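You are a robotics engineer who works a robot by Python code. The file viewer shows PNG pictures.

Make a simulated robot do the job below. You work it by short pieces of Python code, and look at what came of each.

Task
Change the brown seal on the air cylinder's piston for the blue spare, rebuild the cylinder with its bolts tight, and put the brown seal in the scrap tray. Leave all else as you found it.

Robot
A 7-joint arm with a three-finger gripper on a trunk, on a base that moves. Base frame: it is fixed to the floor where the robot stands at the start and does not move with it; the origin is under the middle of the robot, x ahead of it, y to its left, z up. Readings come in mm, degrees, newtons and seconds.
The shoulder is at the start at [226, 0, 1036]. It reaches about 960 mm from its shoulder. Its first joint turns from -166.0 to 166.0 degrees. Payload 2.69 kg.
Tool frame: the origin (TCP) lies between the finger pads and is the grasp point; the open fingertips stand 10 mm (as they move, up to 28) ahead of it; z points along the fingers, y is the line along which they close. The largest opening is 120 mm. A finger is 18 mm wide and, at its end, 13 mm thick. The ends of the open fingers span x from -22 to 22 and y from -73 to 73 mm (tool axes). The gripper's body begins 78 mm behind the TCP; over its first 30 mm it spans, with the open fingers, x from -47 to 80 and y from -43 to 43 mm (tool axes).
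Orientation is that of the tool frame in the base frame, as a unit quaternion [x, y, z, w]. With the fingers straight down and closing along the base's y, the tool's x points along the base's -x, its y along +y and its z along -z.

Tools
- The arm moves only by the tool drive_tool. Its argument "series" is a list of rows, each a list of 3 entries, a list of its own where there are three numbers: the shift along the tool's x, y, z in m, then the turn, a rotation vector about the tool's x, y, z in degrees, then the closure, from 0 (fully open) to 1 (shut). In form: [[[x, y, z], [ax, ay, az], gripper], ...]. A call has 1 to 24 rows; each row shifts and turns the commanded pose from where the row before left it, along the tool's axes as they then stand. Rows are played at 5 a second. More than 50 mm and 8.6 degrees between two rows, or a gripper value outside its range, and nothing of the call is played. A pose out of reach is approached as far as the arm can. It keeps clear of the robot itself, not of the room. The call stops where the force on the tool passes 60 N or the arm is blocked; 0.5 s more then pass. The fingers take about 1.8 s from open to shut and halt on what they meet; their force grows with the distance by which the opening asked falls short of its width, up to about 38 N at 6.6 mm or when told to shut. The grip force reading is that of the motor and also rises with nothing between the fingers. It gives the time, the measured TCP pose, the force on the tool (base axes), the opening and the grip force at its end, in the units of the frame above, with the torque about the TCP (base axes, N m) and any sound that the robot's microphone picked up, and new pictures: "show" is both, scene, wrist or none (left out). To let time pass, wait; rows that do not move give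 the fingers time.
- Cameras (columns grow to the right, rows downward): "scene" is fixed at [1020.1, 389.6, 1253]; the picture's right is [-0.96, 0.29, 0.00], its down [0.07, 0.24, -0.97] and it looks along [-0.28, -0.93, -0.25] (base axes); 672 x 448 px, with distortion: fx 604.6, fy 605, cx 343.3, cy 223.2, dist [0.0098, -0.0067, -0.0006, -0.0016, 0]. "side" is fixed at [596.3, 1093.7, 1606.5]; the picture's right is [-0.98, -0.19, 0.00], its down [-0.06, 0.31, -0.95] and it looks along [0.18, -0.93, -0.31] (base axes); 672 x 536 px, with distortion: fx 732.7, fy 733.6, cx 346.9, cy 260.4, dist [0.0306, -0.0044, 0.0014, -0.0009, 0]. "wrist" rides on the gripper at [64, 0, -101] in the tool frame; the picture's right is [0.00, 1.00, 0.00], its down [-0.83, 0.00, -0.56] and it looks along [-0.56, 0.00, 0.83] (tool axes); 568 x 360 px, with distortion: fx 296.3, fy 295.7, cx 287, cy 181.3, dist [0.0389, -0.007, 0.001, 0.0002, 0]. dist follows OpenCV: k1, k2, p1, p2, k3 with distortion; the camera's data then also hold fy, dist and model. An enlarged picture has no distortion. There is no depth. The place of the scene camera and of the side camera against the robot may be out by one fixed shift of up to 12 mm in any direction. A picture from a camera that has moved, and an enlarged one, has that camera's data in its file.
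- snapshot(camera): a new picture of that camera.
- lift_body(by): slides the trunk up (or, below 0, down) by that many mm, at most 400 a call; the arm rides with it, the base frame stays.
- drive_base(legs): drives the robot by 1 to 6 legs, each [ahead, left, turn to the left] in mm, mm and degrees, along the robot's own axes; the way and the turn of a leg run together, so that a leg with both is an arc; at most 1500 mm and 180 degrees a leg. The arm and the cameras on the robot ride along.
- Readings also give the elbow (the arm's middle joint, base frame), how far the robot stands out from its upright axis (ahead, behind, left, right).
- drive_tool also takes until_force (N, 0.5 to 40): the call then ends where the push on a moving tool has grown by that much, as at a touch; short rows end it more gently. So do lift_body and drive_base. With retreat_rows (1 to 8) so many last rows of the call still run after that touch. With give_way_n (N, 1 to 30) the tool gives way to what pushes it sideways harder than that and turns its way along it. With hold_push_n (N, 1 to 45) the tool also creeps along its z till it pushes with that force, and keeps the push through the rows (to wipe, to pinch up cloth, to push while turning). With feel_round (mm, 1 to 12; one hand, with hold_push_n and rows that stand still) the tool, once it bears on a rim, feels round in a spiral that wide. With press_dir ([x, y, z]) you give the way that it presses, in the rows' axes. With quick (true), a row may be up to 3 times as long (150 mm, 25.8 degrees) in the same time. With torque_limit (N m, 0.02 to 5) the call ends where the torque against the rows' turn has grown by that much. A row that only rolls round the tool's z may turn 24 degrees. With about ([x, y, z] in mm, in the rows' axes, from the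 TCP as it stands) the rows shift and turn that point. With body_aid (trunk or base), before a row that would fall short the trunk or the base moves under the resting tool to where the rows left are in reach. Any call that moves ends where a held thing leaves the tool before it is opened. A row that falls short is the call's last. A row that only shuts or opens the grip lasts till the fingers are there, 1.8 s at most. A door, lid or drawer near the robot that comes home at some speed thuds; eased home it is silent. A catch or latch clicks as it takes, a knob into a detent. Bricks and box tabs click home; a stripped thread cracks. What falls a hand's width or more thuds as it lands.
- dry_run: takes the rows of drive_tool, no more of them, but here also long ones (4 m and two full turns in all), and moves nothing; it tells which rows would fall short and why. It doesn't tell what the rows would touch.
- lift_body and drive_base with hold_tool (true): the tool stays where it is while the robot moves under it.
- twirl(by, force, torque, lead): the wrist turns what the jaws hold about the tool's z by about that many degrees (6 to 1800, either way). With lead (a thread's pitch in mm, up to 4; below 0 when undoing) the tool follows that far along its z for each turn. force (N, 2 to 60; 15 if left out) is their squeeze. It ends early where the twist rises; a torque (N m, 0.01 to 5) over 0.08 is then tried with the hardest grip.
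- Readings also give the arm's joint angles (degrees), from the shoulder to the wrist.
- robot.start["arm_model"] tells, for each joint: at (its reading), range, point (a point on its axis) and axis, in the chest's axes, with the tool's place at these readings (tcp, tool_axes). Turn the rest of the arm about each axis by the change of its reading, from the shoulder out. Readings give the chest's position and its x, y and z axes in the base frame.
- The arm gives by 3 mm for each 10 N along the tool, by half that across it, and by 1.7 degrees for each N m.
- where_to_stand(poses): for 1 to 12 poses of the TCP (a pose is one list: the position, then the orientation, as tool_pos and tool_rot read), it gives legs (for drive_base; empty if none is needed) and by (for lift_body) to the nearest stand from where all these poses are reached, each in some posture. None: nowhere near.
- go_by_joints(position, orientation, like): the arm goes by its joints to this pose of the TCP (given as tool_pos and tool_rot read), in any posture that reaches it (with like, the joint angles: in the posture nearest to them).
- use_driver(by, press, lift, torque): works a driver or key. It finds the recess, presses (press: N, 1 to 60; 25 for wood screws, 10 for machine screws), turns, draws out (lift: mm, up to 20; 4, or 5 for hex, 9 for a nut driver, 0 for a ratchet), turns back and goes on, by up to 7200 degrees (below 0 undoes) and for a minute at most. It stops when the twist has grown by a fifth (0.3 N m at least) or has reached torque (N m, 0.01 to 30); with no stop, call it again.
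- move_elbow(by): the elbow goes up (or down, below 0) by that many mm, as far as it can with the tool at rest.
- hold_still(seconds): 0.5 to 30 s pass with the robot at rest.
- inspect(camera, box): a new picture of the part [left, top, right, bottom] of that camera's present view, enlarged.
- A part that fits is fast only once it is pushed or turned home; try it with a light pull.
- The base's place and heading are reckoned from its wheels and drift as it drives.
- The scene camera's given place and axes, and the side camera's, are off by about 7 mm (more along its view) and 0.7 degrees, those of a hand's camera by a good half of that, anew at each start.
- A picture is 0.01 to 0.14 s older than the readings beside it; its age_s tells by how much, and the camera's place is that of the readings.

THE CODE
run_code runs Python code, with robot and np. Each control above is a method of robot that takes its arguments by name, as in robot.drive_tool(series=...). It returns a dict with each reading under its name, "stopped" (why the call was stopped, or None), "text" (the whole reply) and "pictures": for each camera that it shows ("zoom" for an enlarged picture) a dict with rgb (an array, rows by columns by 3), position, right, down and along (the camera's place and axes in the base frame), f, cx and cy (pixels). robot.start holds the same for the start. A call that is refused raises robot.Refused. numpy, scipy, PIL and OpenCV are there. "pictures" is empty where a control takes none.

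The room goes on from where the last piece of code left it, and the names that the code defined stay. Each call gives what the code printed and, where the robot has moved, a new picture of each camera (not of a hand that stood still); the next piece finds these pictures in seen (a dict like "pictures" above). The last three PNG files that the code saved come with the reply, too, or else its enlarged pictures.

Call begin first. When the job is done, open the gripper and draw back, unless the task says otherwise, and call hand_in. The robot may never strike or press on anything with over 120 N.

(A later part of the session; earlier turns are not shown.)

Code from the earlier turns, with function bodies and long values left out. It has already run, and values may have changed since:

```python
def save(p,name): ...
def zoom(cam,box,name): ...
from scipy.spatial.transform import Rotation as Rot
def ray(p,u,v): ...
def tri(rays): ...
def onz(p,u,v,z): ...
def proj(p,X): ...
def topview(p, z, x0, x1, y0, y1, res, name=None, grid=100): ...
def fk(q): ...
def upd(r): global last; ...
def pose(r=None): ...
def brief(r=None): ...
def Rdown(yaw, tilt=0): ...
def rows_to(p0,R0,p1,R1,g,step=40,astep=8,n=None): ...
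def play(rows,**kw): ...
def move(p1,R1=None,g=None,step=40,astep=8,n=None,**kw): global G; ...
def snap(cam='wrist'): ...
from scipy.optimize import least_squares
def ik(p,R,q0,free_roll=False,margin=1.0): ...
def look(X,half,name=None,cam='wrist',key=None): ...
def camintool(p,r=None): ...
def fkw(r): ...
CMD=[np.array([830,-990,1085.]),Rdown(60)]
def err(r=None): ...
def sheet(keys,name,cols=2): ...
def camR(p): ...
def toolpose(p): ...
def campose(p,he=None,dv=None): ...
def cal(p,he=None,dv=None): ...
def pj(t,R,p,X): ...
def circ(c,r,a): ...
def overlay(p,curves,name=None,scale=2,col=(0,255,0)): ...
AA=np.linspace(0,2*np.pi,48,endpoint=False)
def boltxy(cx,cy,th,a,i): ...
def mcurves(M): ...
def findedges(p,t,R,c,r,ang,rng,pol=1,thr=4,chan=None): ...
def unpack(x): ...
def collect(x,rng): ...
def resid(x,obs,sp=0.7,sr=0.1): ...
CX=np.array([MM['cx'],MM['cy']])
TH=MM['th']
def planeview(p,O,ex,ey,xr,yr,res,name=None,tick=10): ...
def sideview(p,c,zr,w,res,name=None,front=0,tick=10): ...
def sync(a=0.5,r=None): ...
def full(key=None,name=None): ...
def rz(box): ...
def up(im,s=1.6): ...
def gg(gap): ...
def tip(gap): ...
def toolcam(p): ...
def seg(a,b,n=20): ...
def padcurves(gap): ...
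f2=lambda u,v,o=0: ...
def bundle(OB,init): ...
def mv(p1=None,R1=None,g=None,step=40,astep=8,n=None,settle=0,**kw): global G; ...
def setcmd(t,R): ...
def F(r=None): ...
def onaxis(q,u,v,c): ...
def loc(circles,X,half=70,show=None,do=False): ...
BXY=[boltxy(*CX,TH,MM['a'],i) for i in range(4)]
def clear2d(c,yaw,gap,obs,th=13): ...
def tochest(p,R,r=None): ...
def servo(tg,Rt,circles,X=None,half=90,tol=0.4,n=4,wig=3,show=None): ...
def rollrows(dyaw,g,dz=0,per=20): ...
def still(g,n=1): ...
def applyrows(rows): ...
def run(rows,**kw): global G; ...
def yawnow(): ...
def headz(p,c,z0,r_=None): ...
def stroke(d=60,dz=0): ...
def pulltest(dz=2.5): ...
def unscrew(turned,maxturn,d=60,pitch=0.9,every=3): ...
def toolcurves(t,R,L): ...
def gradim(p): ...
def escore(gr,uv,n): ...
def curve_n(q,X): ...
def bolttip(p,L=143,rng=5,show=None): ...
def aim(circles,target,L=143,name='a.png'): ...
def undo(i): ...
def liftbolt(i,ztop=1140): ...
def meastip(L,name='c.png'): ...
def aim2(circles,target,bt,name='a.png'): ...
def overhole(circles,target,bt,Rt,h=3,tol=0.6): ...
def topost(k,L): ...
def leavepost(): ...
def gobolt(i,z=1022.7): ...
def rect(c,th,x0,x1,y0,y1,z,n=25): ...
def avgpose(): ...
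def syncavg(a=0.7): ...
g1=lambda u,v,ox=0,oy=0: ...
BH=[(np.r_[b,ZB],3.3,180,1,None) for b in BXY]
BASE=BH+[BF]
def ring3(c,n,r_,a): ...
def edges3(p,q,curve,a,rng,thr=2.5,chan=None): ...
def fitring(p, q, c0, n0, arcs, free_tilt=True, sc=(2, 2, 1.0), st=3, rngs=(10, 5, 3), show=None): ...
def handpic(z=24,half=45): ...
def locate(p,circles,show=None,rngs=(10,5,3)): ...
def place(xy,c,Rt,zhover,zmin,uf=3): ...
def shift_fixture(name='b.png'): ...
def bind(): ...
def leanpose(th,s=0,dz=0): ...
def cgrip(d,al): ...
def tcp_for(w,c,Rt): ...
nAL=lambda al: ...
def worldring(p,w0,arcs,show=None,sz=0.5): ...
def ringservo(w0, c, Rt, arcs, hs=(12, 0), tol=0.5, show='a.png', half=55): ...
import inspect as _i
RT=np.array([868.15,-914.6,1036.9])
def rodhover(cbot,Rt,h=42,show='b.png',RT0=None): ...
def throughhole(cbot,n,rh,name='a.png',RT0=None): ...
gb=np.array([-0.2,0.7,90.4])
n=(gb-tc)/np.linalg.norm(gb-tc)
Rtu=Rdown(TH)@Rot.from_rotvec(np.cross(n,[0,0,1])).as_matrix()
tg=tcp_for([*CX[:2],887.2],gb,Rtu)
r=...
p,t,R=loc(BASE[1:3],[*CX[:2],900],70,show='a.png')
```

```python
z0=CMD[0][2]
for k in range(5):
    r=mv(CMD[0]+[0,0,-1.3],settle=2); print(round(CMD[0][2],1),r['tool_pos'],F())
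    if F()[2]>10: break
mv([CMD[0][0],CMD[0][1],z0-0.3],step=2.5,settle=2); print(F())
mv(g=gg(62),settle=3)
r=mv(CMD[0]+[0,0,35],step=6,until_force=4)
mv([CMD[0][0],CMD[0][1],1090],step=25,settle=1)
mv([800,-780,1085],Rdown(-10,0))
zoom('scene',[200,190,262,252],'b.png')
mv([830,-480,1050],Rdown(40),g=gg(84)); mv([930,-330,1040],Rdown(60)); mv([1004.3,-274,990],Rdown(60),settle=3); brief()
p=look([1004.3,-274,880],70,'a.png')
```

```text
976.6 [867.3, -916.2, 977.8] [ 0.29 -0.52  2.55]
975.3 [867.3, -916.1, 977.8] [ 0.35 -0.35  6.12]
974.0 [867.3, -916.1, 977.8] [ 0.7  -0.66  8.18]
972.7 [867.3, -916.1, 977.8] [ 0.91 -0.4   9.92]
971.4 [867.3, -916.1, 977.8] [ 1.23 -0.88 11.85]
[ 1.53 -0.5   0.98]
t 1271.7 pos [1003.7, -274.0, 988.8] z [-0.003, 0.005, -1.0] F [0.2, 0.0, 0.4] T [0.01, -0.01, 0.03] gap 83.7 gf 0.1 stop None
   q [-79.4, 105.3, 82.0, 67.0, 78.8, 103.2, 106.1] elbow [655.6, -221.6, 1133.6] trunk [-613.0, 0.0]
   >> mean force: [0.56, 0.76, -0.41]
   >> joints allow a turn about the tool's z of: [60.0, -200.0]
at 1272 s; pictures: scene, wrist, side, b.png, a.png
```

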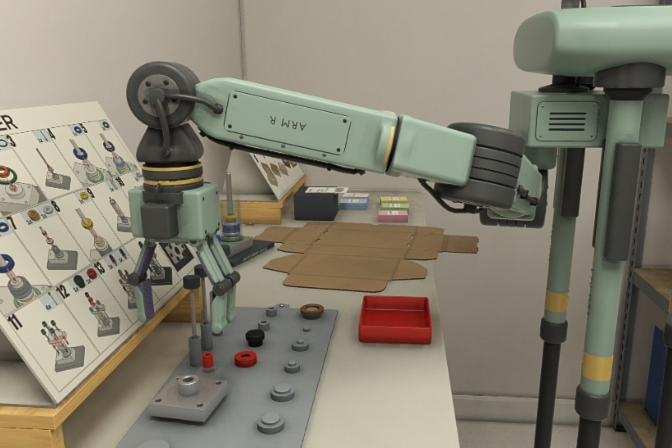

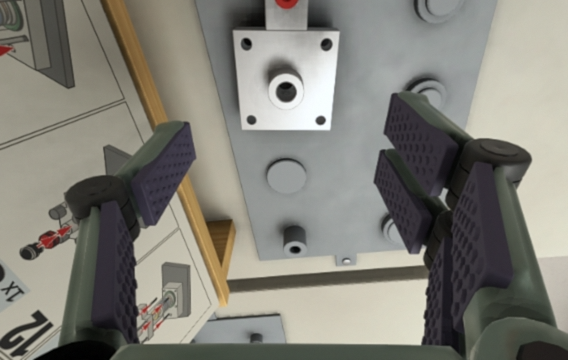

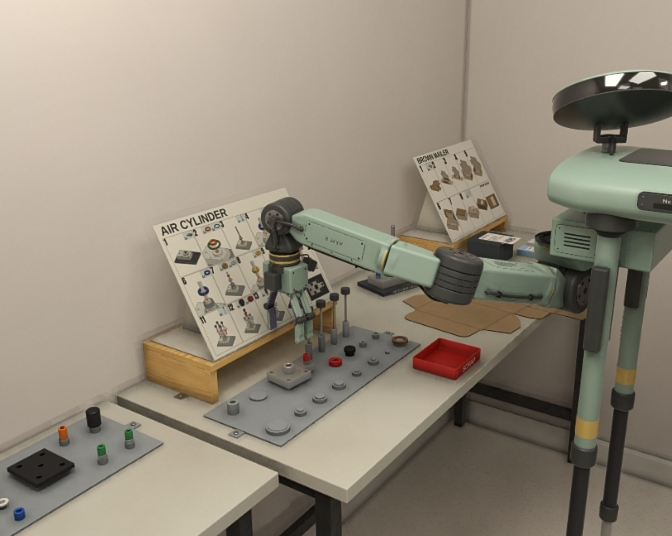

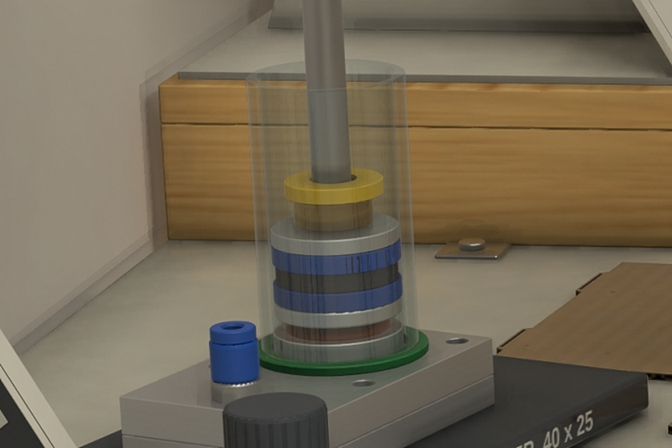

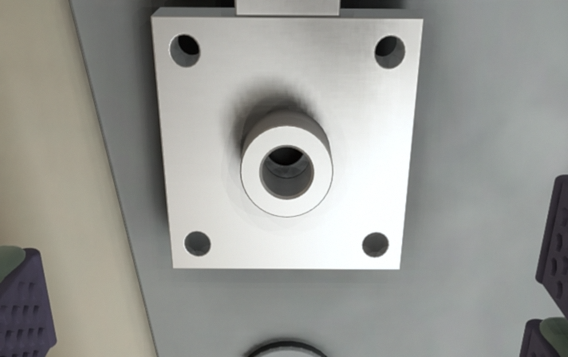

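```python
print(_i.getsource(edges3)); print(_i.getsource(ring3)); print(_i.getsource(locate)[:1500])
HS=np.linalg.norm(np.array(BXY[0])-np.array(CX[:2]))/np.sqrt(2); print(HS)
def capcurves(c,Rc):
    out=[]
    for sx in(1,-1):
        for sy in(1,-1): out.append((c+Rc@[sx*HS,sy*HS,0],3.75,0,360))
    out.append((c+Rc@[0,0,-13.7],12.0,115,245))
    return out
def fitcap(p,c0,rv0=(0,0,0),show=None,sc=(2,2,1.0),sr=(1,1,3),rngs=(14,7,4),use=range(5)):
    q=toolcam(p); x=np.zeros(6)
    def un(x): return np.array(c0)+x[:3],Rot.from_rotvec(np.radians(np.array(rv0)+x[3:])).as_matrix()
    for rng in rngs:
        c,Rc=un(x); obs=[]
        for i,(cc,r_,a0,a1) in enumerate(capcurves(c,Rc)):
            if i not in use: continue
            e=edges3(p,q,lambda a:ring3(cc,Rc[:,2],r_,a),np.radians(np.linspace(a0,a1,37)),rng,chan=None)
            if len(e): obs.append((i,e))
        def res(x):
            c,Rc=un(x); cv=capcurves(c,Rc); o=[]
            for i,e in obs:
                d=((pj(q['position'],camR(q),q,ring3(cv[i][0],Rc[:,2],cv[i][1],e[:,0]))-e[:,1:3])*e[:,3:5]).sum(1); k=rng/4
                o.append(np.sign(d)*np.sqrt(2*np.log1p(d*d/k**2))*k/2)
            return np.concatenate(o+[x[:3]/np.array(sc),x[3:]/np.array(sr)])
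        s=least_squares(res,x); x=s.x
    c,Rc=un(x)
    if show: overlay(q,[ring3(cc,Rc[:,2],r_,np.radians(np.linspace(a0,a1,30))) for cc,r_,a0,a1 in capcurves(c,Rc)],show)
    rv=np.array(rv0)+x[3:]
    print('  cap c',c,'rot',rv,'rms',round(float(np.sqrt(np.mean(s.fun**2))),2))
    return c,rv
t,R=toolpose(p)
c,rv=fitcap(p,R.T@(np.array([1004.3,-274,878])-t),show='a.png'); print(t+R@c)
```

```text
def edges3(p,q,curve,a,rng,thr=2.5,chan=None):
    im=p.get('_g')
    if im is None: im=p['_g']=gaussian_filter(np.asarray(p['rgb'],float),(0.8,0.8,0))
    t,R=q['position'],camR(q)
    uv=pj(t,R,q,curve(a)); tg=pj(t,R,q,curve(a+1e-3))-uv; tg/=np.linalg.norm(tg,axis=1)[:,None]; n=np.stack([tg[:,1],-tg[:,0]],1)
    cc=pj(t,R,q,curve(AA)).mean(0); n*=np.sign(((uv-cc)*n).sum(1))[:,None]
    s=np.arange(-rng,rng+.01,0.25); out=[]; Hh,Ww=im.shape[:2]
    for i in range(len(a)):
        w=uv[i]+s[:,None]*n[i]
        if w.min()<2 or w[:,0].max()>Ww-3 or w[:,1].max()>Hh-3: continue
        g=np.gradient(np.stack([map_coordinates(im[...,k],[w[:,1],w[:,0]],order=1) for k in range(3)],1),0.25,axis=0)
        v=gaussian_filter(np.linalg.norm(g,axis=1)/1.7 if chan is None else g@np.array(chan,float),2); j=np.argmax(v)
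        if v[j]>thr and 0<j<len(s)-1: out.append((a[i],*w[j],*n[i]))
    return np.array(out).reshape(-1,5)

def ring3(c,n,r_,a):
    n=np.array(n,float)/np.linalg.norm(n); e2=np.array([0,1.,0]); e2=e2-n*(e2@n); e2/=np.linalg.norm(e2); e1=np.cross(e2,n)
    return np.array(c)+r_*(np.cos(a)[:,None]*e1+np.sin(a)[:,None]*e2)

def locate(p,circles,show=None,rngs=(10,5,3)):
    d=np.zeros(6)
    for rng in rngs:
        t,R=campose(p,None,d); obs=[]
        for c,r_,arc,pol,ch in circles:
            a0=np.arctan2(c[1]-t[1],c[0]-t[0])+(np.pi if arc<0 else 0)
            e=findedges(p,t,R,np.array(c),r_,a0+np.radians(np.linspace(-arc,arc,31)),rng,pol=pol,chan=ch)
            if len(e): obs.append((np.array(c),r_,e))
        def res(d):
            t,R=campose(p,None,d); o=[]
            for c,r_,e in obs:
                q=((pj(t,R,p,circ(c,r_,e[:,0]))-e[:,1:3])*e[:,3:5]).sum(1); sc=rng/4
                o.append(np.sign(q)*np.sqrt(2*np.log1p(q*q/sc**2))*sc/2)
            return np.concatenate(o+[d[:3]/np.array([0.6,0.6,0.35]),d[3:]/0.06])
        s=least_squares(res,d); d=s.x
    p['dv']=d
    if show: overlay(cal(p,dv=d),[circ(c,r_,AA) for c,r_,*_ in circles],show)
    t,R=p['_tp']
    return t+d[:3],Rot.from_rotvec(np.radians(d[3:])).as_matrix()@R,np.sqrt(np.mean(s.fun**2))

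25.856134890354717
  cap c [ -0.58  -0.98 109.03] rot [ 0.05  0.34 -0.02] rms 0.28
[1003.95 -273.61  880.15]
at 1272 s; pictures: a.png
```

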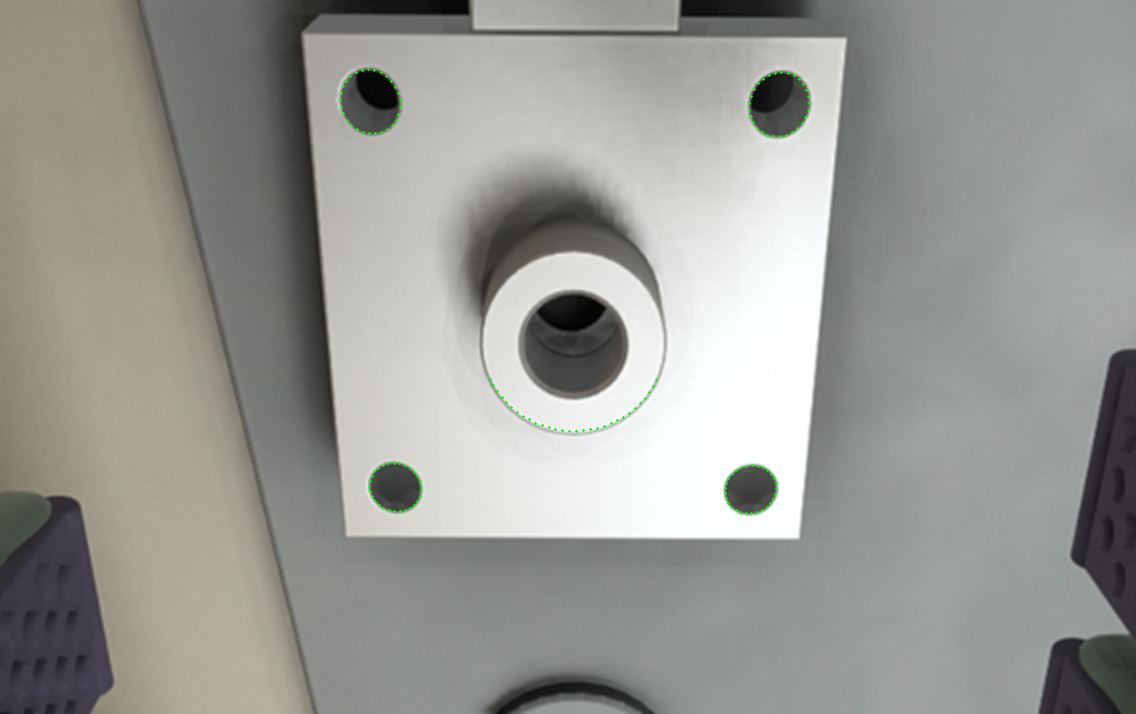

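```python
R60=Rdown(60); WC=np.array([1004.0,-273.7,879.5])
setcmd(WC-R@c,CMD[1])
r=mv(WC+[0,0,45],R60,step=15,settle=3)
p=look(WC,85); t,R=toolpose(p); c,rv=fitcap(p,R.T@(WC-t)); setcmd(WC-R@c,CMD[1]); print(t+R@c)
for k in range(3):
    r=mv(WC+[0,0,11.5],R60,step=4,until_force=4,settle=3)
    p=look(WC,110); t,R=toolpose(p); c,rv=fitcap(p,R.T@(WC-t),show='a.png'); print(t+R@c)
    if r['stopped'] or (np.hypot(*c[:2])<0.7 and abs(c[2]-11.5)<1) or k==2: break
    setcmd(WC-R@c,CMD[1]); mv(WC+[0,0,15],R60)
zoom('scene',[130,330,250,430],'b.png')
```

```text
cap c [ 0.58  0.3  45.14] rot [0.12 0.96 0.02] rms 0.37
[1004.51 -274.13  880.09]
  cap c [ 1.16  0.05 12.08] rot [0.15 0.81 0.07] rms 0.47
[1004.46 -273.76  880.17]
  cap c [ 0.13  0.3  11.77] rot [0.13 0.84 0.07] rms 0.47
[1003.87 -273.66  879.5 ]
at 1278 s; pictures: scene, wrist, side, a.png, b.png
```

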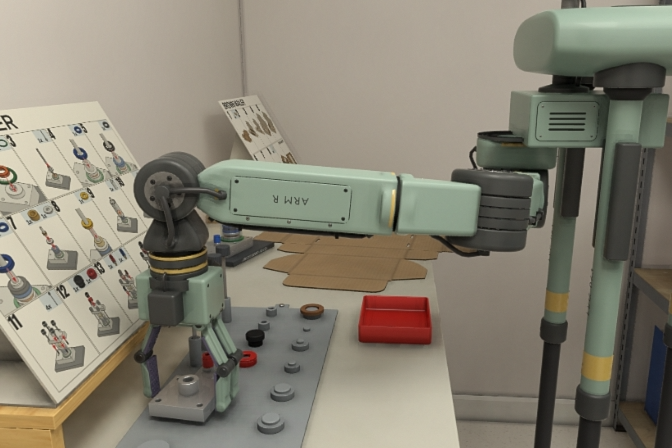

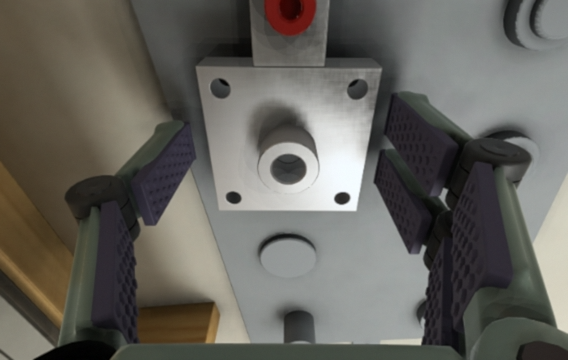

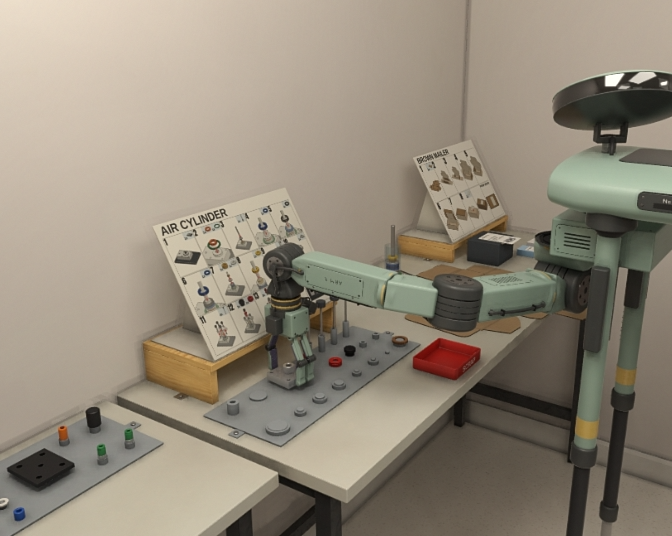

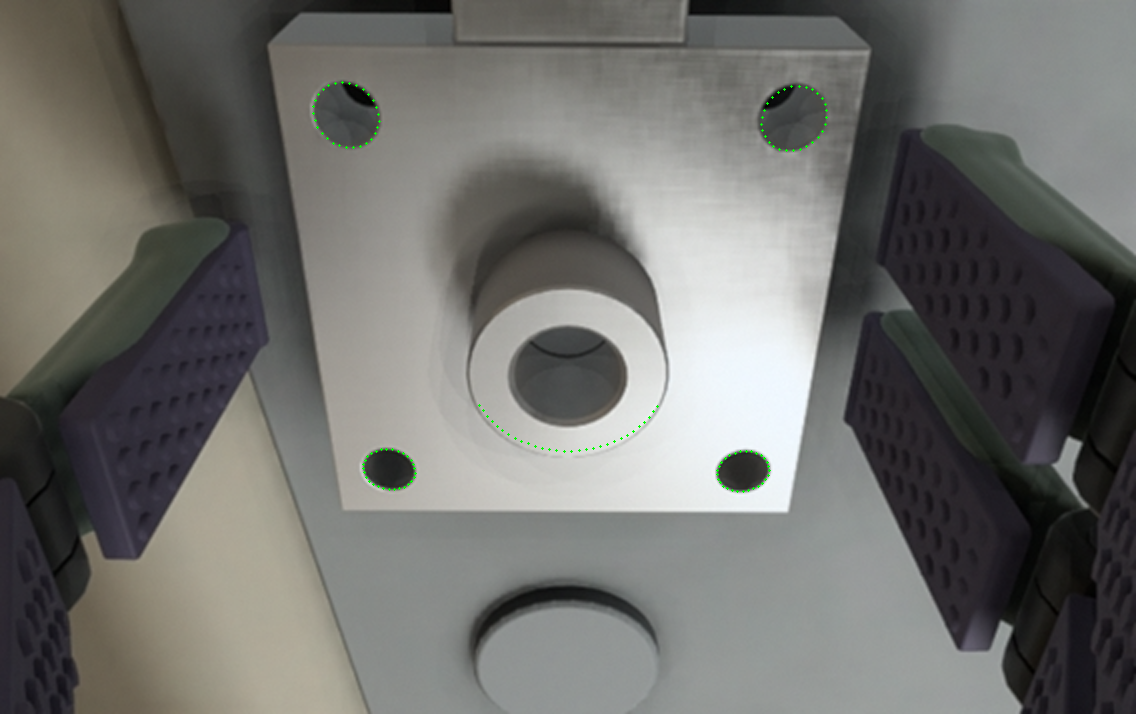

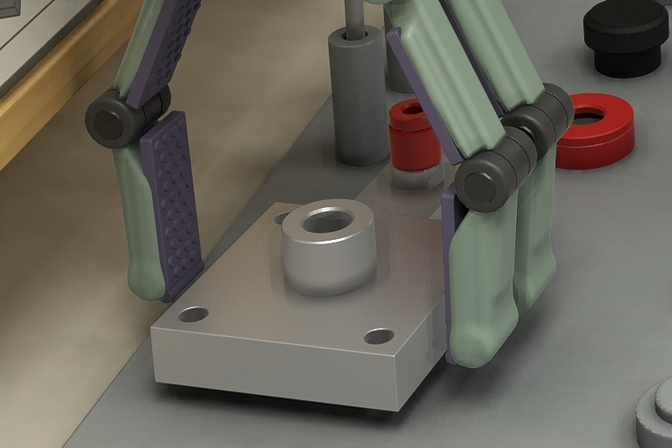

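```python
mv(g=gg(74),settle=2); mv(g=gg(69),settle=2); mv(g=1.0,settle=5); brief()
r=mv(CMD[0]+[0,0,22],step=2.5,until_force=7,settle=2); print(F())
if not r['stopped']:
    mv(CMD[0]+[0,0,150],step=20,settle=2); print(F())
    p=handpic(20,110); cc,crv=fitcap(p,[0.2,0,11.7],show='a.png',use=range(4))
```

```text
t 1281.3 pos [1004.7, -273.1, 891.8] z [-0.002, 0.003, -1.0] F [-0.9, -0.6, -0.2] T [0.04, 0.03, -0.02] gap 67.9 gf 37.6 stop None
   q [-81.7, 98.1, 86.6, 73.7, 83.3, 95.6, 103.5] elbow [652.2, -205.6, 1088.5] trunk [-613.0, 0.0]
   >> mean force: [-0.14, -0.08, -0.03]
   >> joints allow a turn about the tool's z of: [60.0, -280.0]
[ 0.38 -0.33 -2.77]
[ 0.13 -0.05 -2.64]
  cap c [-0.05 -0.16 12.25] rot [ 0.03  0.48 -0.06] rms 0.36
at 1286 s; pictures: scene, wrist, side, a.png
```

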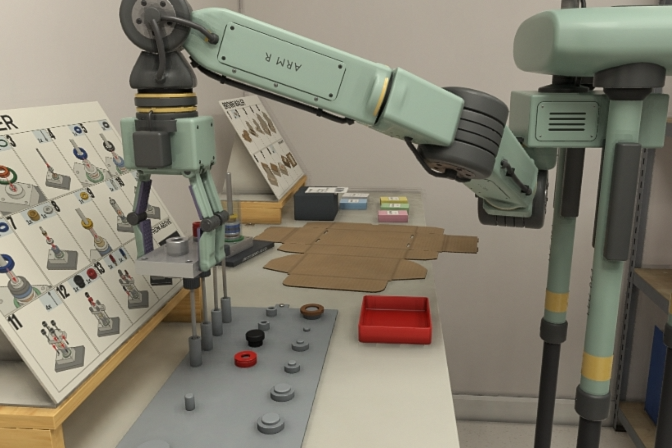

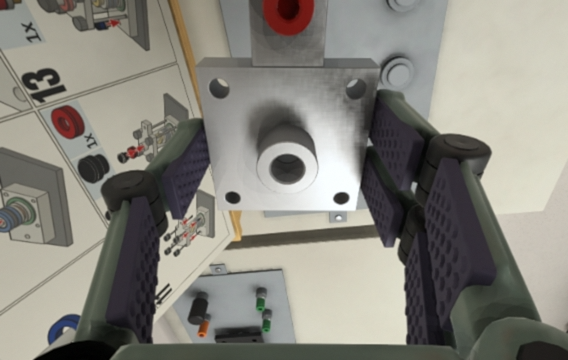

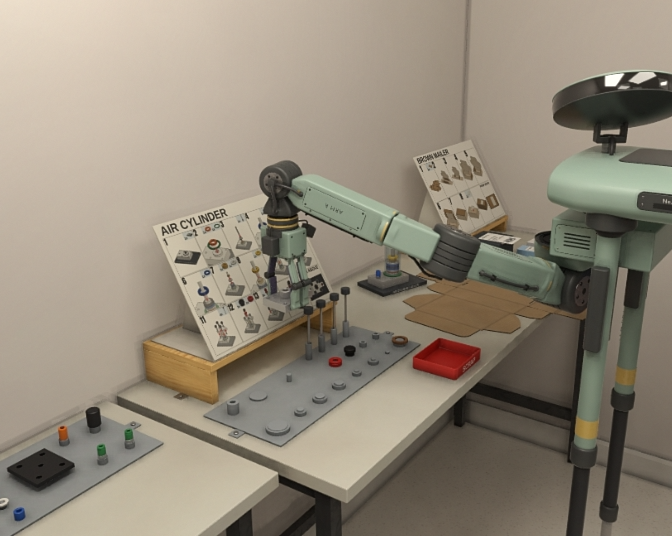

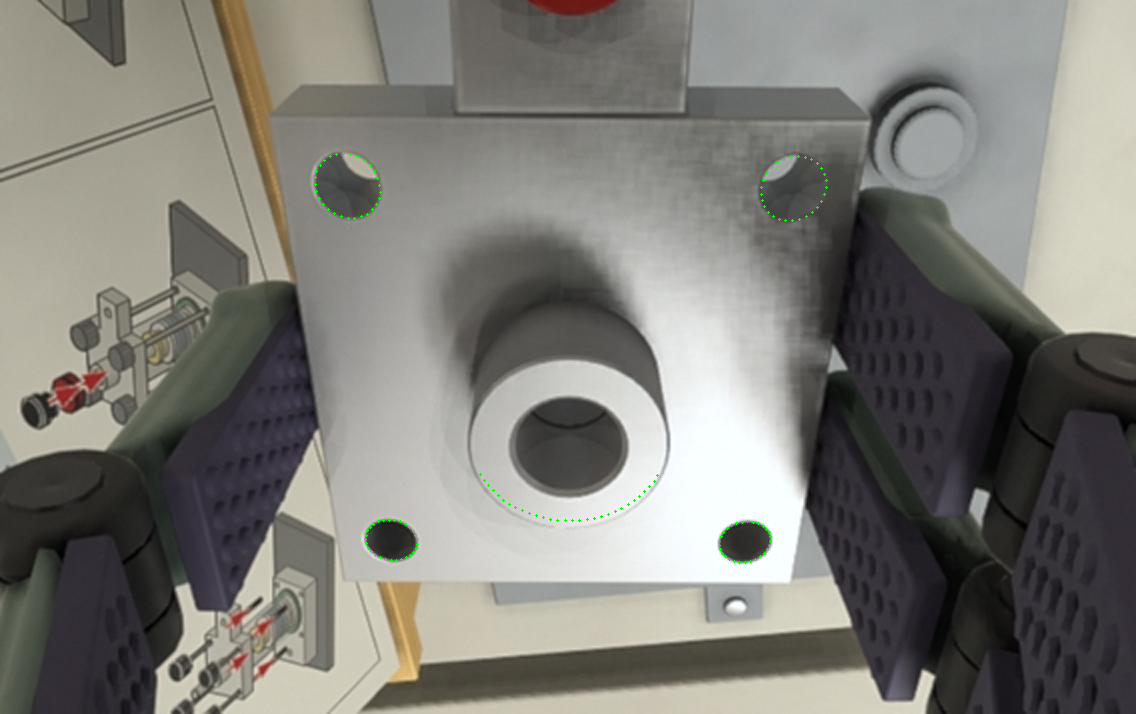

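```python
Rc=Rdown(TH+90)
mv([900,-380,1075],R60,step=25); mv([815,-520,1085],Rdown(55),step=25); mv([800,-780,1088],Rc,step=25)
off=Rc@[0,75,0]; print(off)
mv([CX[0]+off[0],CX[1]+off[1],1085],Rc,step=20,settle=3); brief()
p=handpic(20,110); cc,crv=fitcap(p,cc,crv,use=range(4))
p=look([*CX[:2],900],90,'a.png')
```

```text
[-56.14  49.73   0.  ]
t 1293.5 pos [812.3, -864.5, 1086.4] z [0.0, 0.0, -1.0] F [0.4, -0.1, -3.6] T [0.06, -0.03, 0.02] gap 67.9 gf 37.5 stop None
   q [-23.1, 117.3, 78.4, 76.7, 65.0, 106.2, 47.1] elbow [747.4, -527.8, 1205.3] trunk [-613.0, 0.0]
   >> mean force: [0.16, -0.09, -2.31]
   >> joints allow a turn about the tool's z of: [120.0, -220.0]
  cap c [-0.04 -0.17 12.4 ] rot [-0.03  0.09 -0.13] rms 0.24
at 1294 s; pictures: scene, wrist, side, a.png
```

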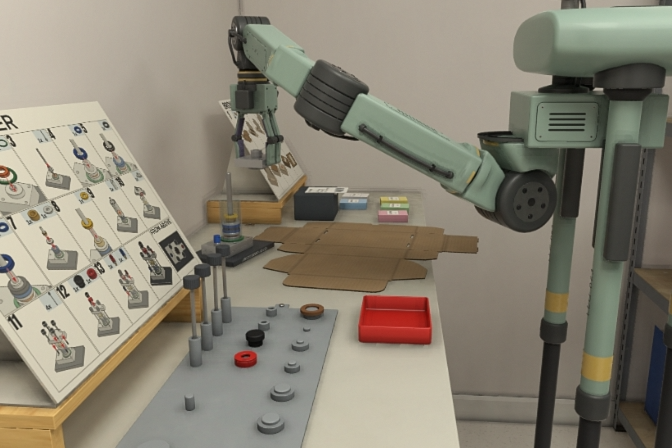

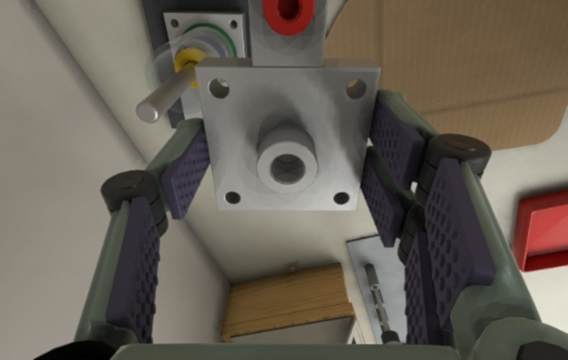

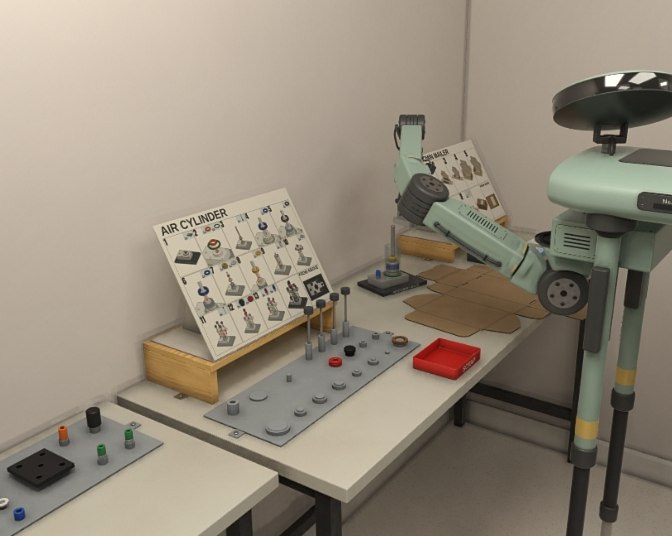

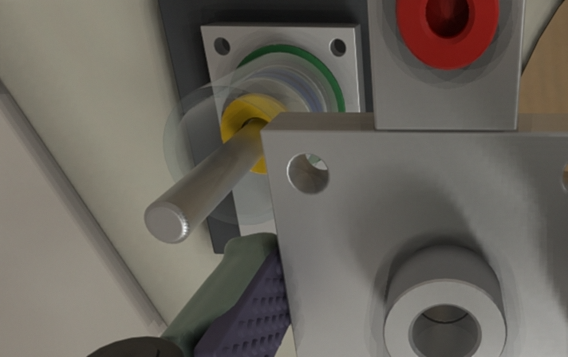

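```python
p=look([*CX[:2],900],55); t,R,e=locate(p,BH[2:4],'a.png'); print(t,t-CMD[0],Rot.from_matrix(R@CMD[1].T).as_rotvec(degrees=True),e,'read-true',toolpose(p)[0]-t)
bias=toolpose(p)[0]-t
setcmd(t,R)
p=look(RT,31); t2,R2=toolpose(p)
rc,rn=fitring(p,toolcam(p),R.T@(RT-t),R.T@[0,0,-1.],[(6,1.0,150,300,None)],free_tilt=False,sc=(3,3,0.3),rngs=(20,10,4)); print('rod top',t+R@rc)
cbot=cc+[0,0,22]
tg=tcp_for([*CX[:2],991],cc,Rc); print(tg)
mv([tg[0],tg[1],1083],Rc,step=15,settle=2)
r=mv([tg[0],tg[1],1074.5],Rc,step=3,settle=3,until_force=3); print(avgpose()[0]-bias-CMD[0])
zoom('scene',[205,150,255,190],'b.png'); zoom('side',[372,205,414,245],'c.png')
```

```text
[ 812.41 -865.03 1086.72] [ 0.47 -0.08  1.72] [-0.   -0.02  0.12] 0.48891006635656037 read-true [-0.3   0.65  0.07]
  ring c [  0.92 -73.97  49.87] tilt [ 0. -0.] rms 0.17
rod top [ 867.29 -914.65 1036.88]
[ 867.93 -914.6  1003.4 ]
[ 2.04 -2.58 -0.95]
at 1296 s; pictures: scene, wrist, side, a.png, b.png, c.png
```

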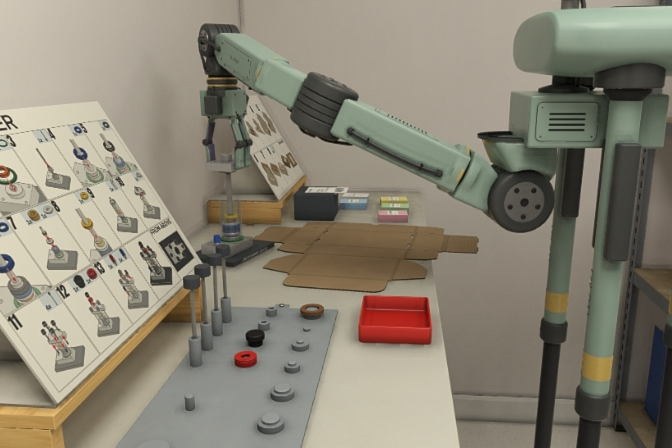

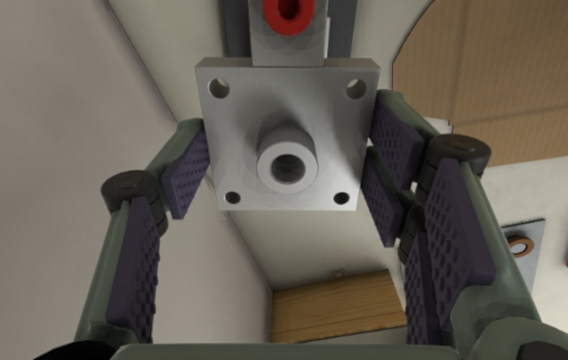

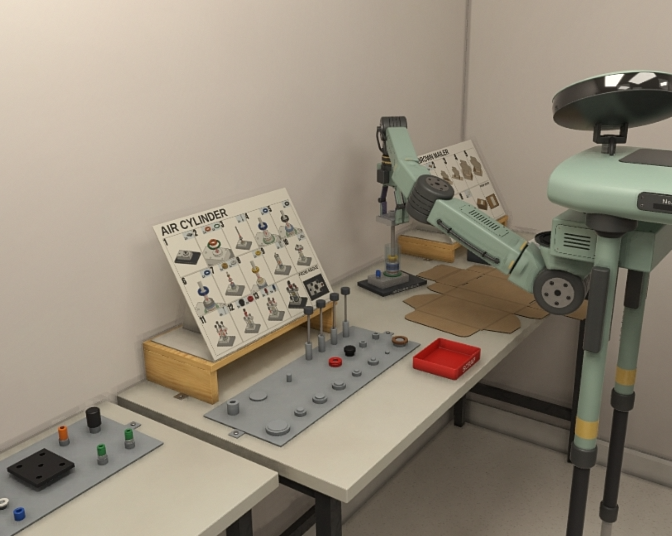

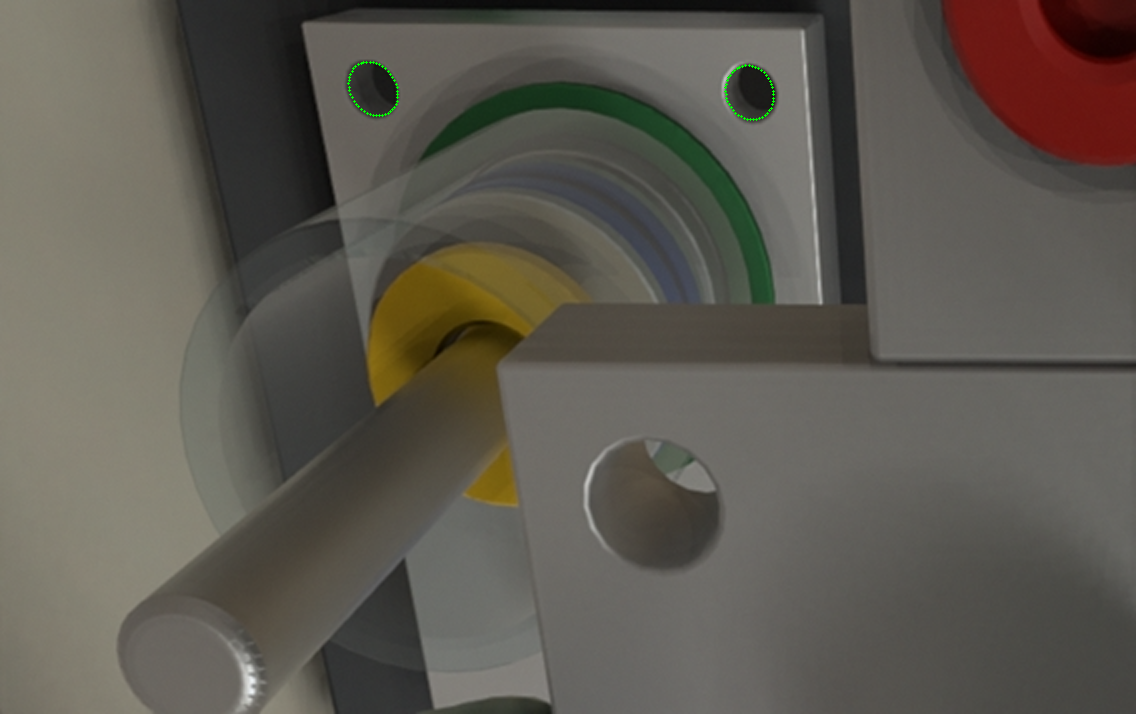

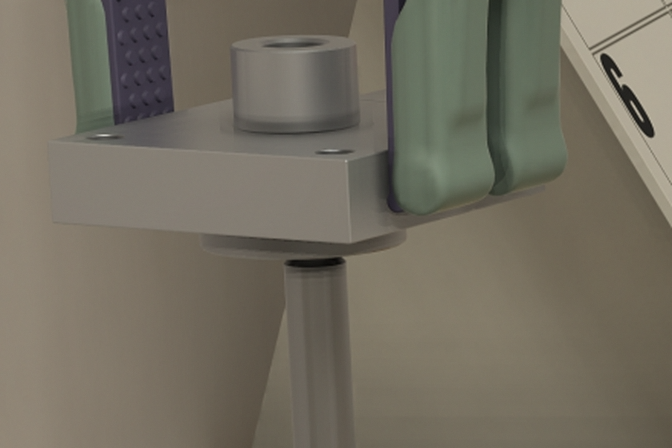

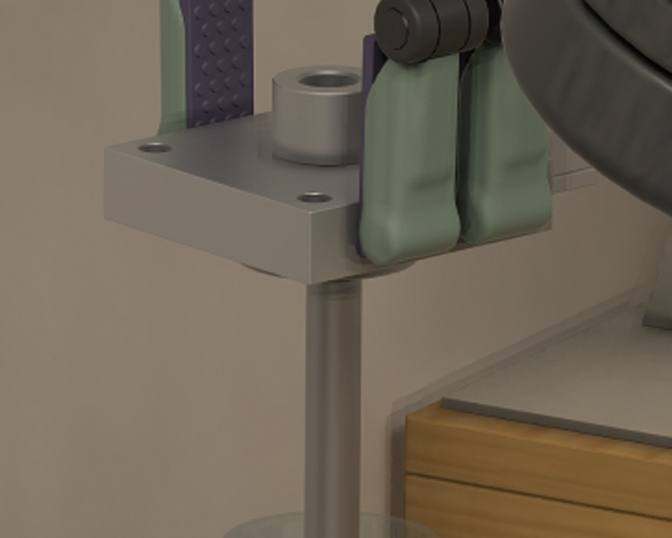

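```python
pw=robot.inspect(camera='wrist',box=[215,0,365,95])['pictures']['zoom']; pw['tp'],pw['tR']=pose()
t,R=toolpose(pw); print(t,t-CMD[0])
ux=Rc[:,0]; uy=Rc[:,1]
C0=np.array([*CX[:2],887.2])
cv=[np.array([C0+s*33.9*uy+a*ux for a in np.linspace(-10,33.9,25)]) for s in(1,-1)]+[np.array([C0+33.9*ux+a*uy for a in np.linspace(-33.9,33.9,30)])]
overlay(cal(pw),cv,'a.png')
ps=zoom('scene',[210,150,246,186],'b.png'); pd=zoom('side',[378,207,408,237],'c.png')
```

```text
[ 869.67 -916.54 1073.62] [ 1.74 -1.93 -0.88]
at 1296 s; pictures: a.png, b.png, c.png
```

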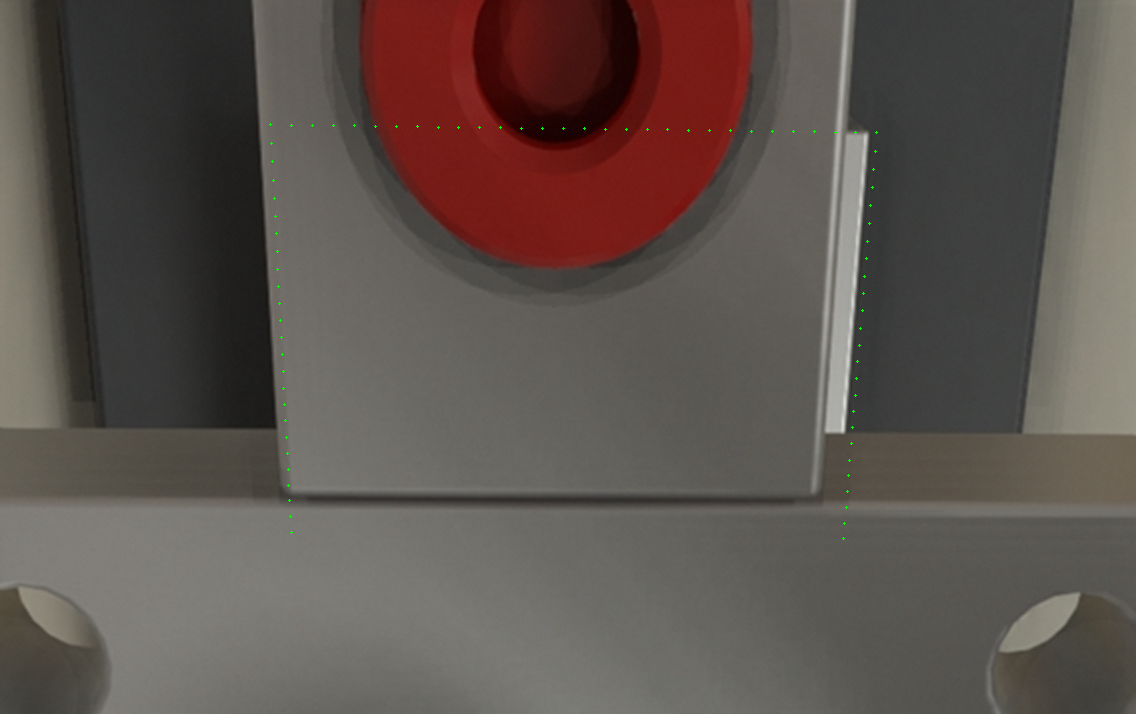

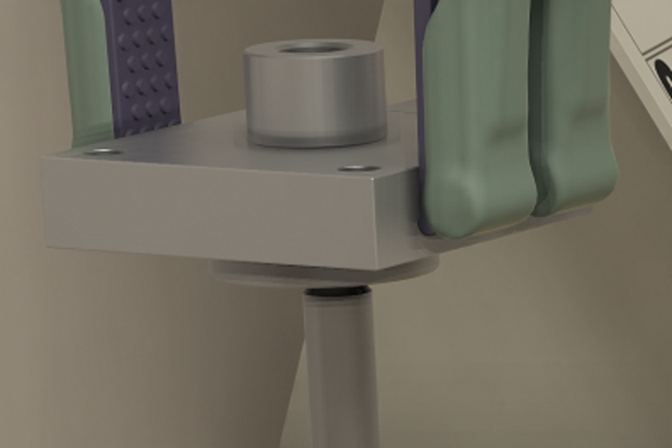

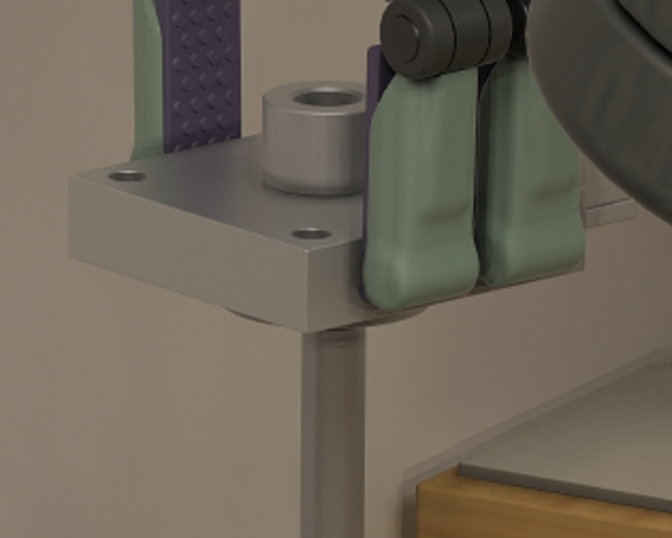

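```python
setcmd([868.9,-915.9,1073.8],Rc)
r=mv([867.3,-914.6,1073.5],Rc,settle=3)
zoom('scene',[210,150,246,186],'b.png')
r=mv([867.3,-914.6,1060],Rc,step=1.2,settle=1,until_force=4); brief()
zoom('scene',[210,155,246,191],'c.png')
```

```text
t 1300.1 pos [867.4, -913.8, 1059.1] z [0.0, 0.0, -1.0] F [0.0, 0.3, -2.9] T [0.0, -0.06, -0.01] gap 67.9 gf 37.4 stop None
   q [-11.5, 114.0, 85.2, 58.0, 71.5, 106.3, 57.0] elbow [743.9, -595.6, 1186.6] trunk [-613.0, 0.0]
   >> joints allow a turn about the tool's z of: [110.0, -230.0]
at 1300 s; pictures: scene, wrist, side, b.png, c.png
```

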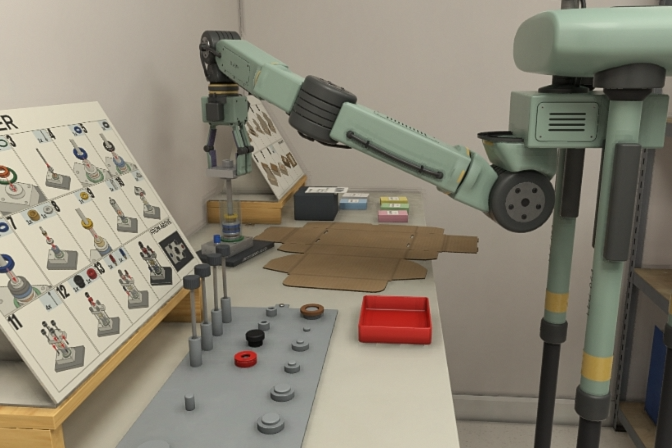

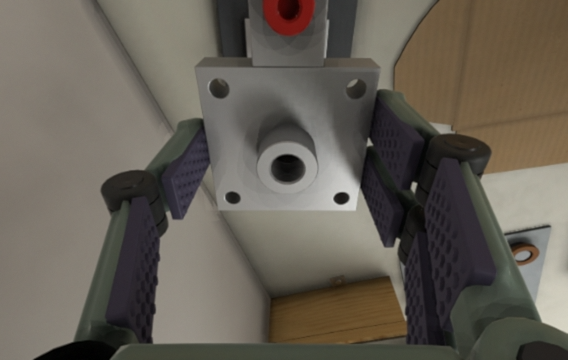

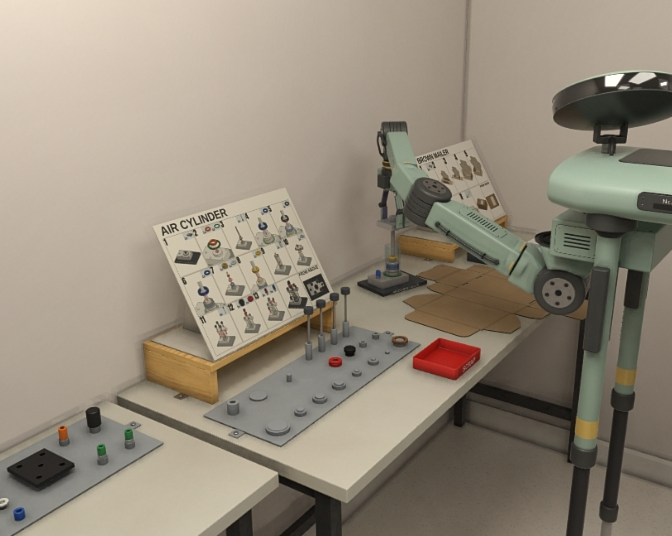

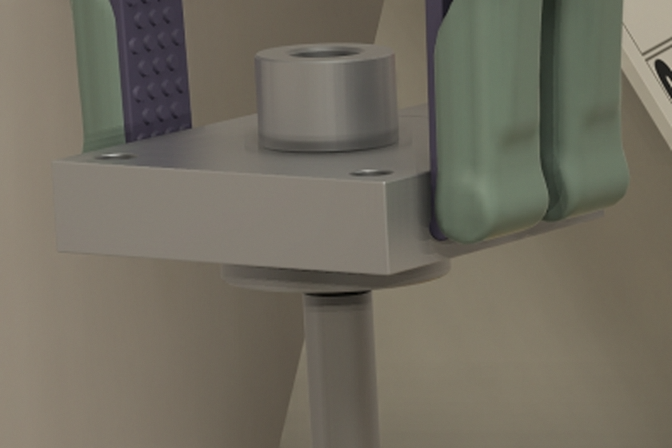

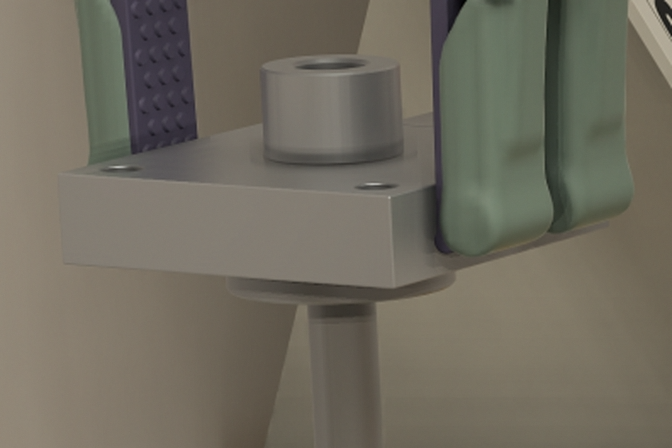

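```python
r=mv([tg[0],tg[1]-0.3,1012.5],Rc,step=3,settle=3,until_force=4); brief()
pw=robot.inspect(camera='wrist',box=[200,0,380,114])['pictures']['zoom']; pw['tp'],pw['tR']=pose()
t,R=toolpose(pw); print(t,t-CMD[0],Rot.from_matrix(R@Rc.T).as_rotvec(degrees=True))
overlay(cal(pw),cv+[circ(np.array([*b[:2],887.2]),3.3,AA) for b in BXY],'a.png')
ps=zoom('scene',[206,178,256,218],'b.png'); pd=zoom('side',[374,226,412,264],'c.png')
```

```text
t 1304.1 pos [867.4, -913.7, 1012.2] z [0.0, 0.0, -1.0] F [0.2, -1.1, -3.2] T [0.03, -0.02, 0.01] gap 67.9 gf 37.8 stop None
   q [-14.2, 110.5, 86.2, 64.7, 72.7, 101.9, 54.2] elbow [758.3, -580.2, 1163.4] trunk [-613.0, 0.0]
   >> mean force: [-0.06, 0.05, -2.66]
   >> joints allow a turn about the tool's z of: [120.0, -230.0]
[ 866.77 -913.94 1011.75] [-1.16  0.97 -0.75] [-0.06  0.02  0.25]
at 1304 s; pictures: scene, wrist, side, a.png, b.png, c.png
```

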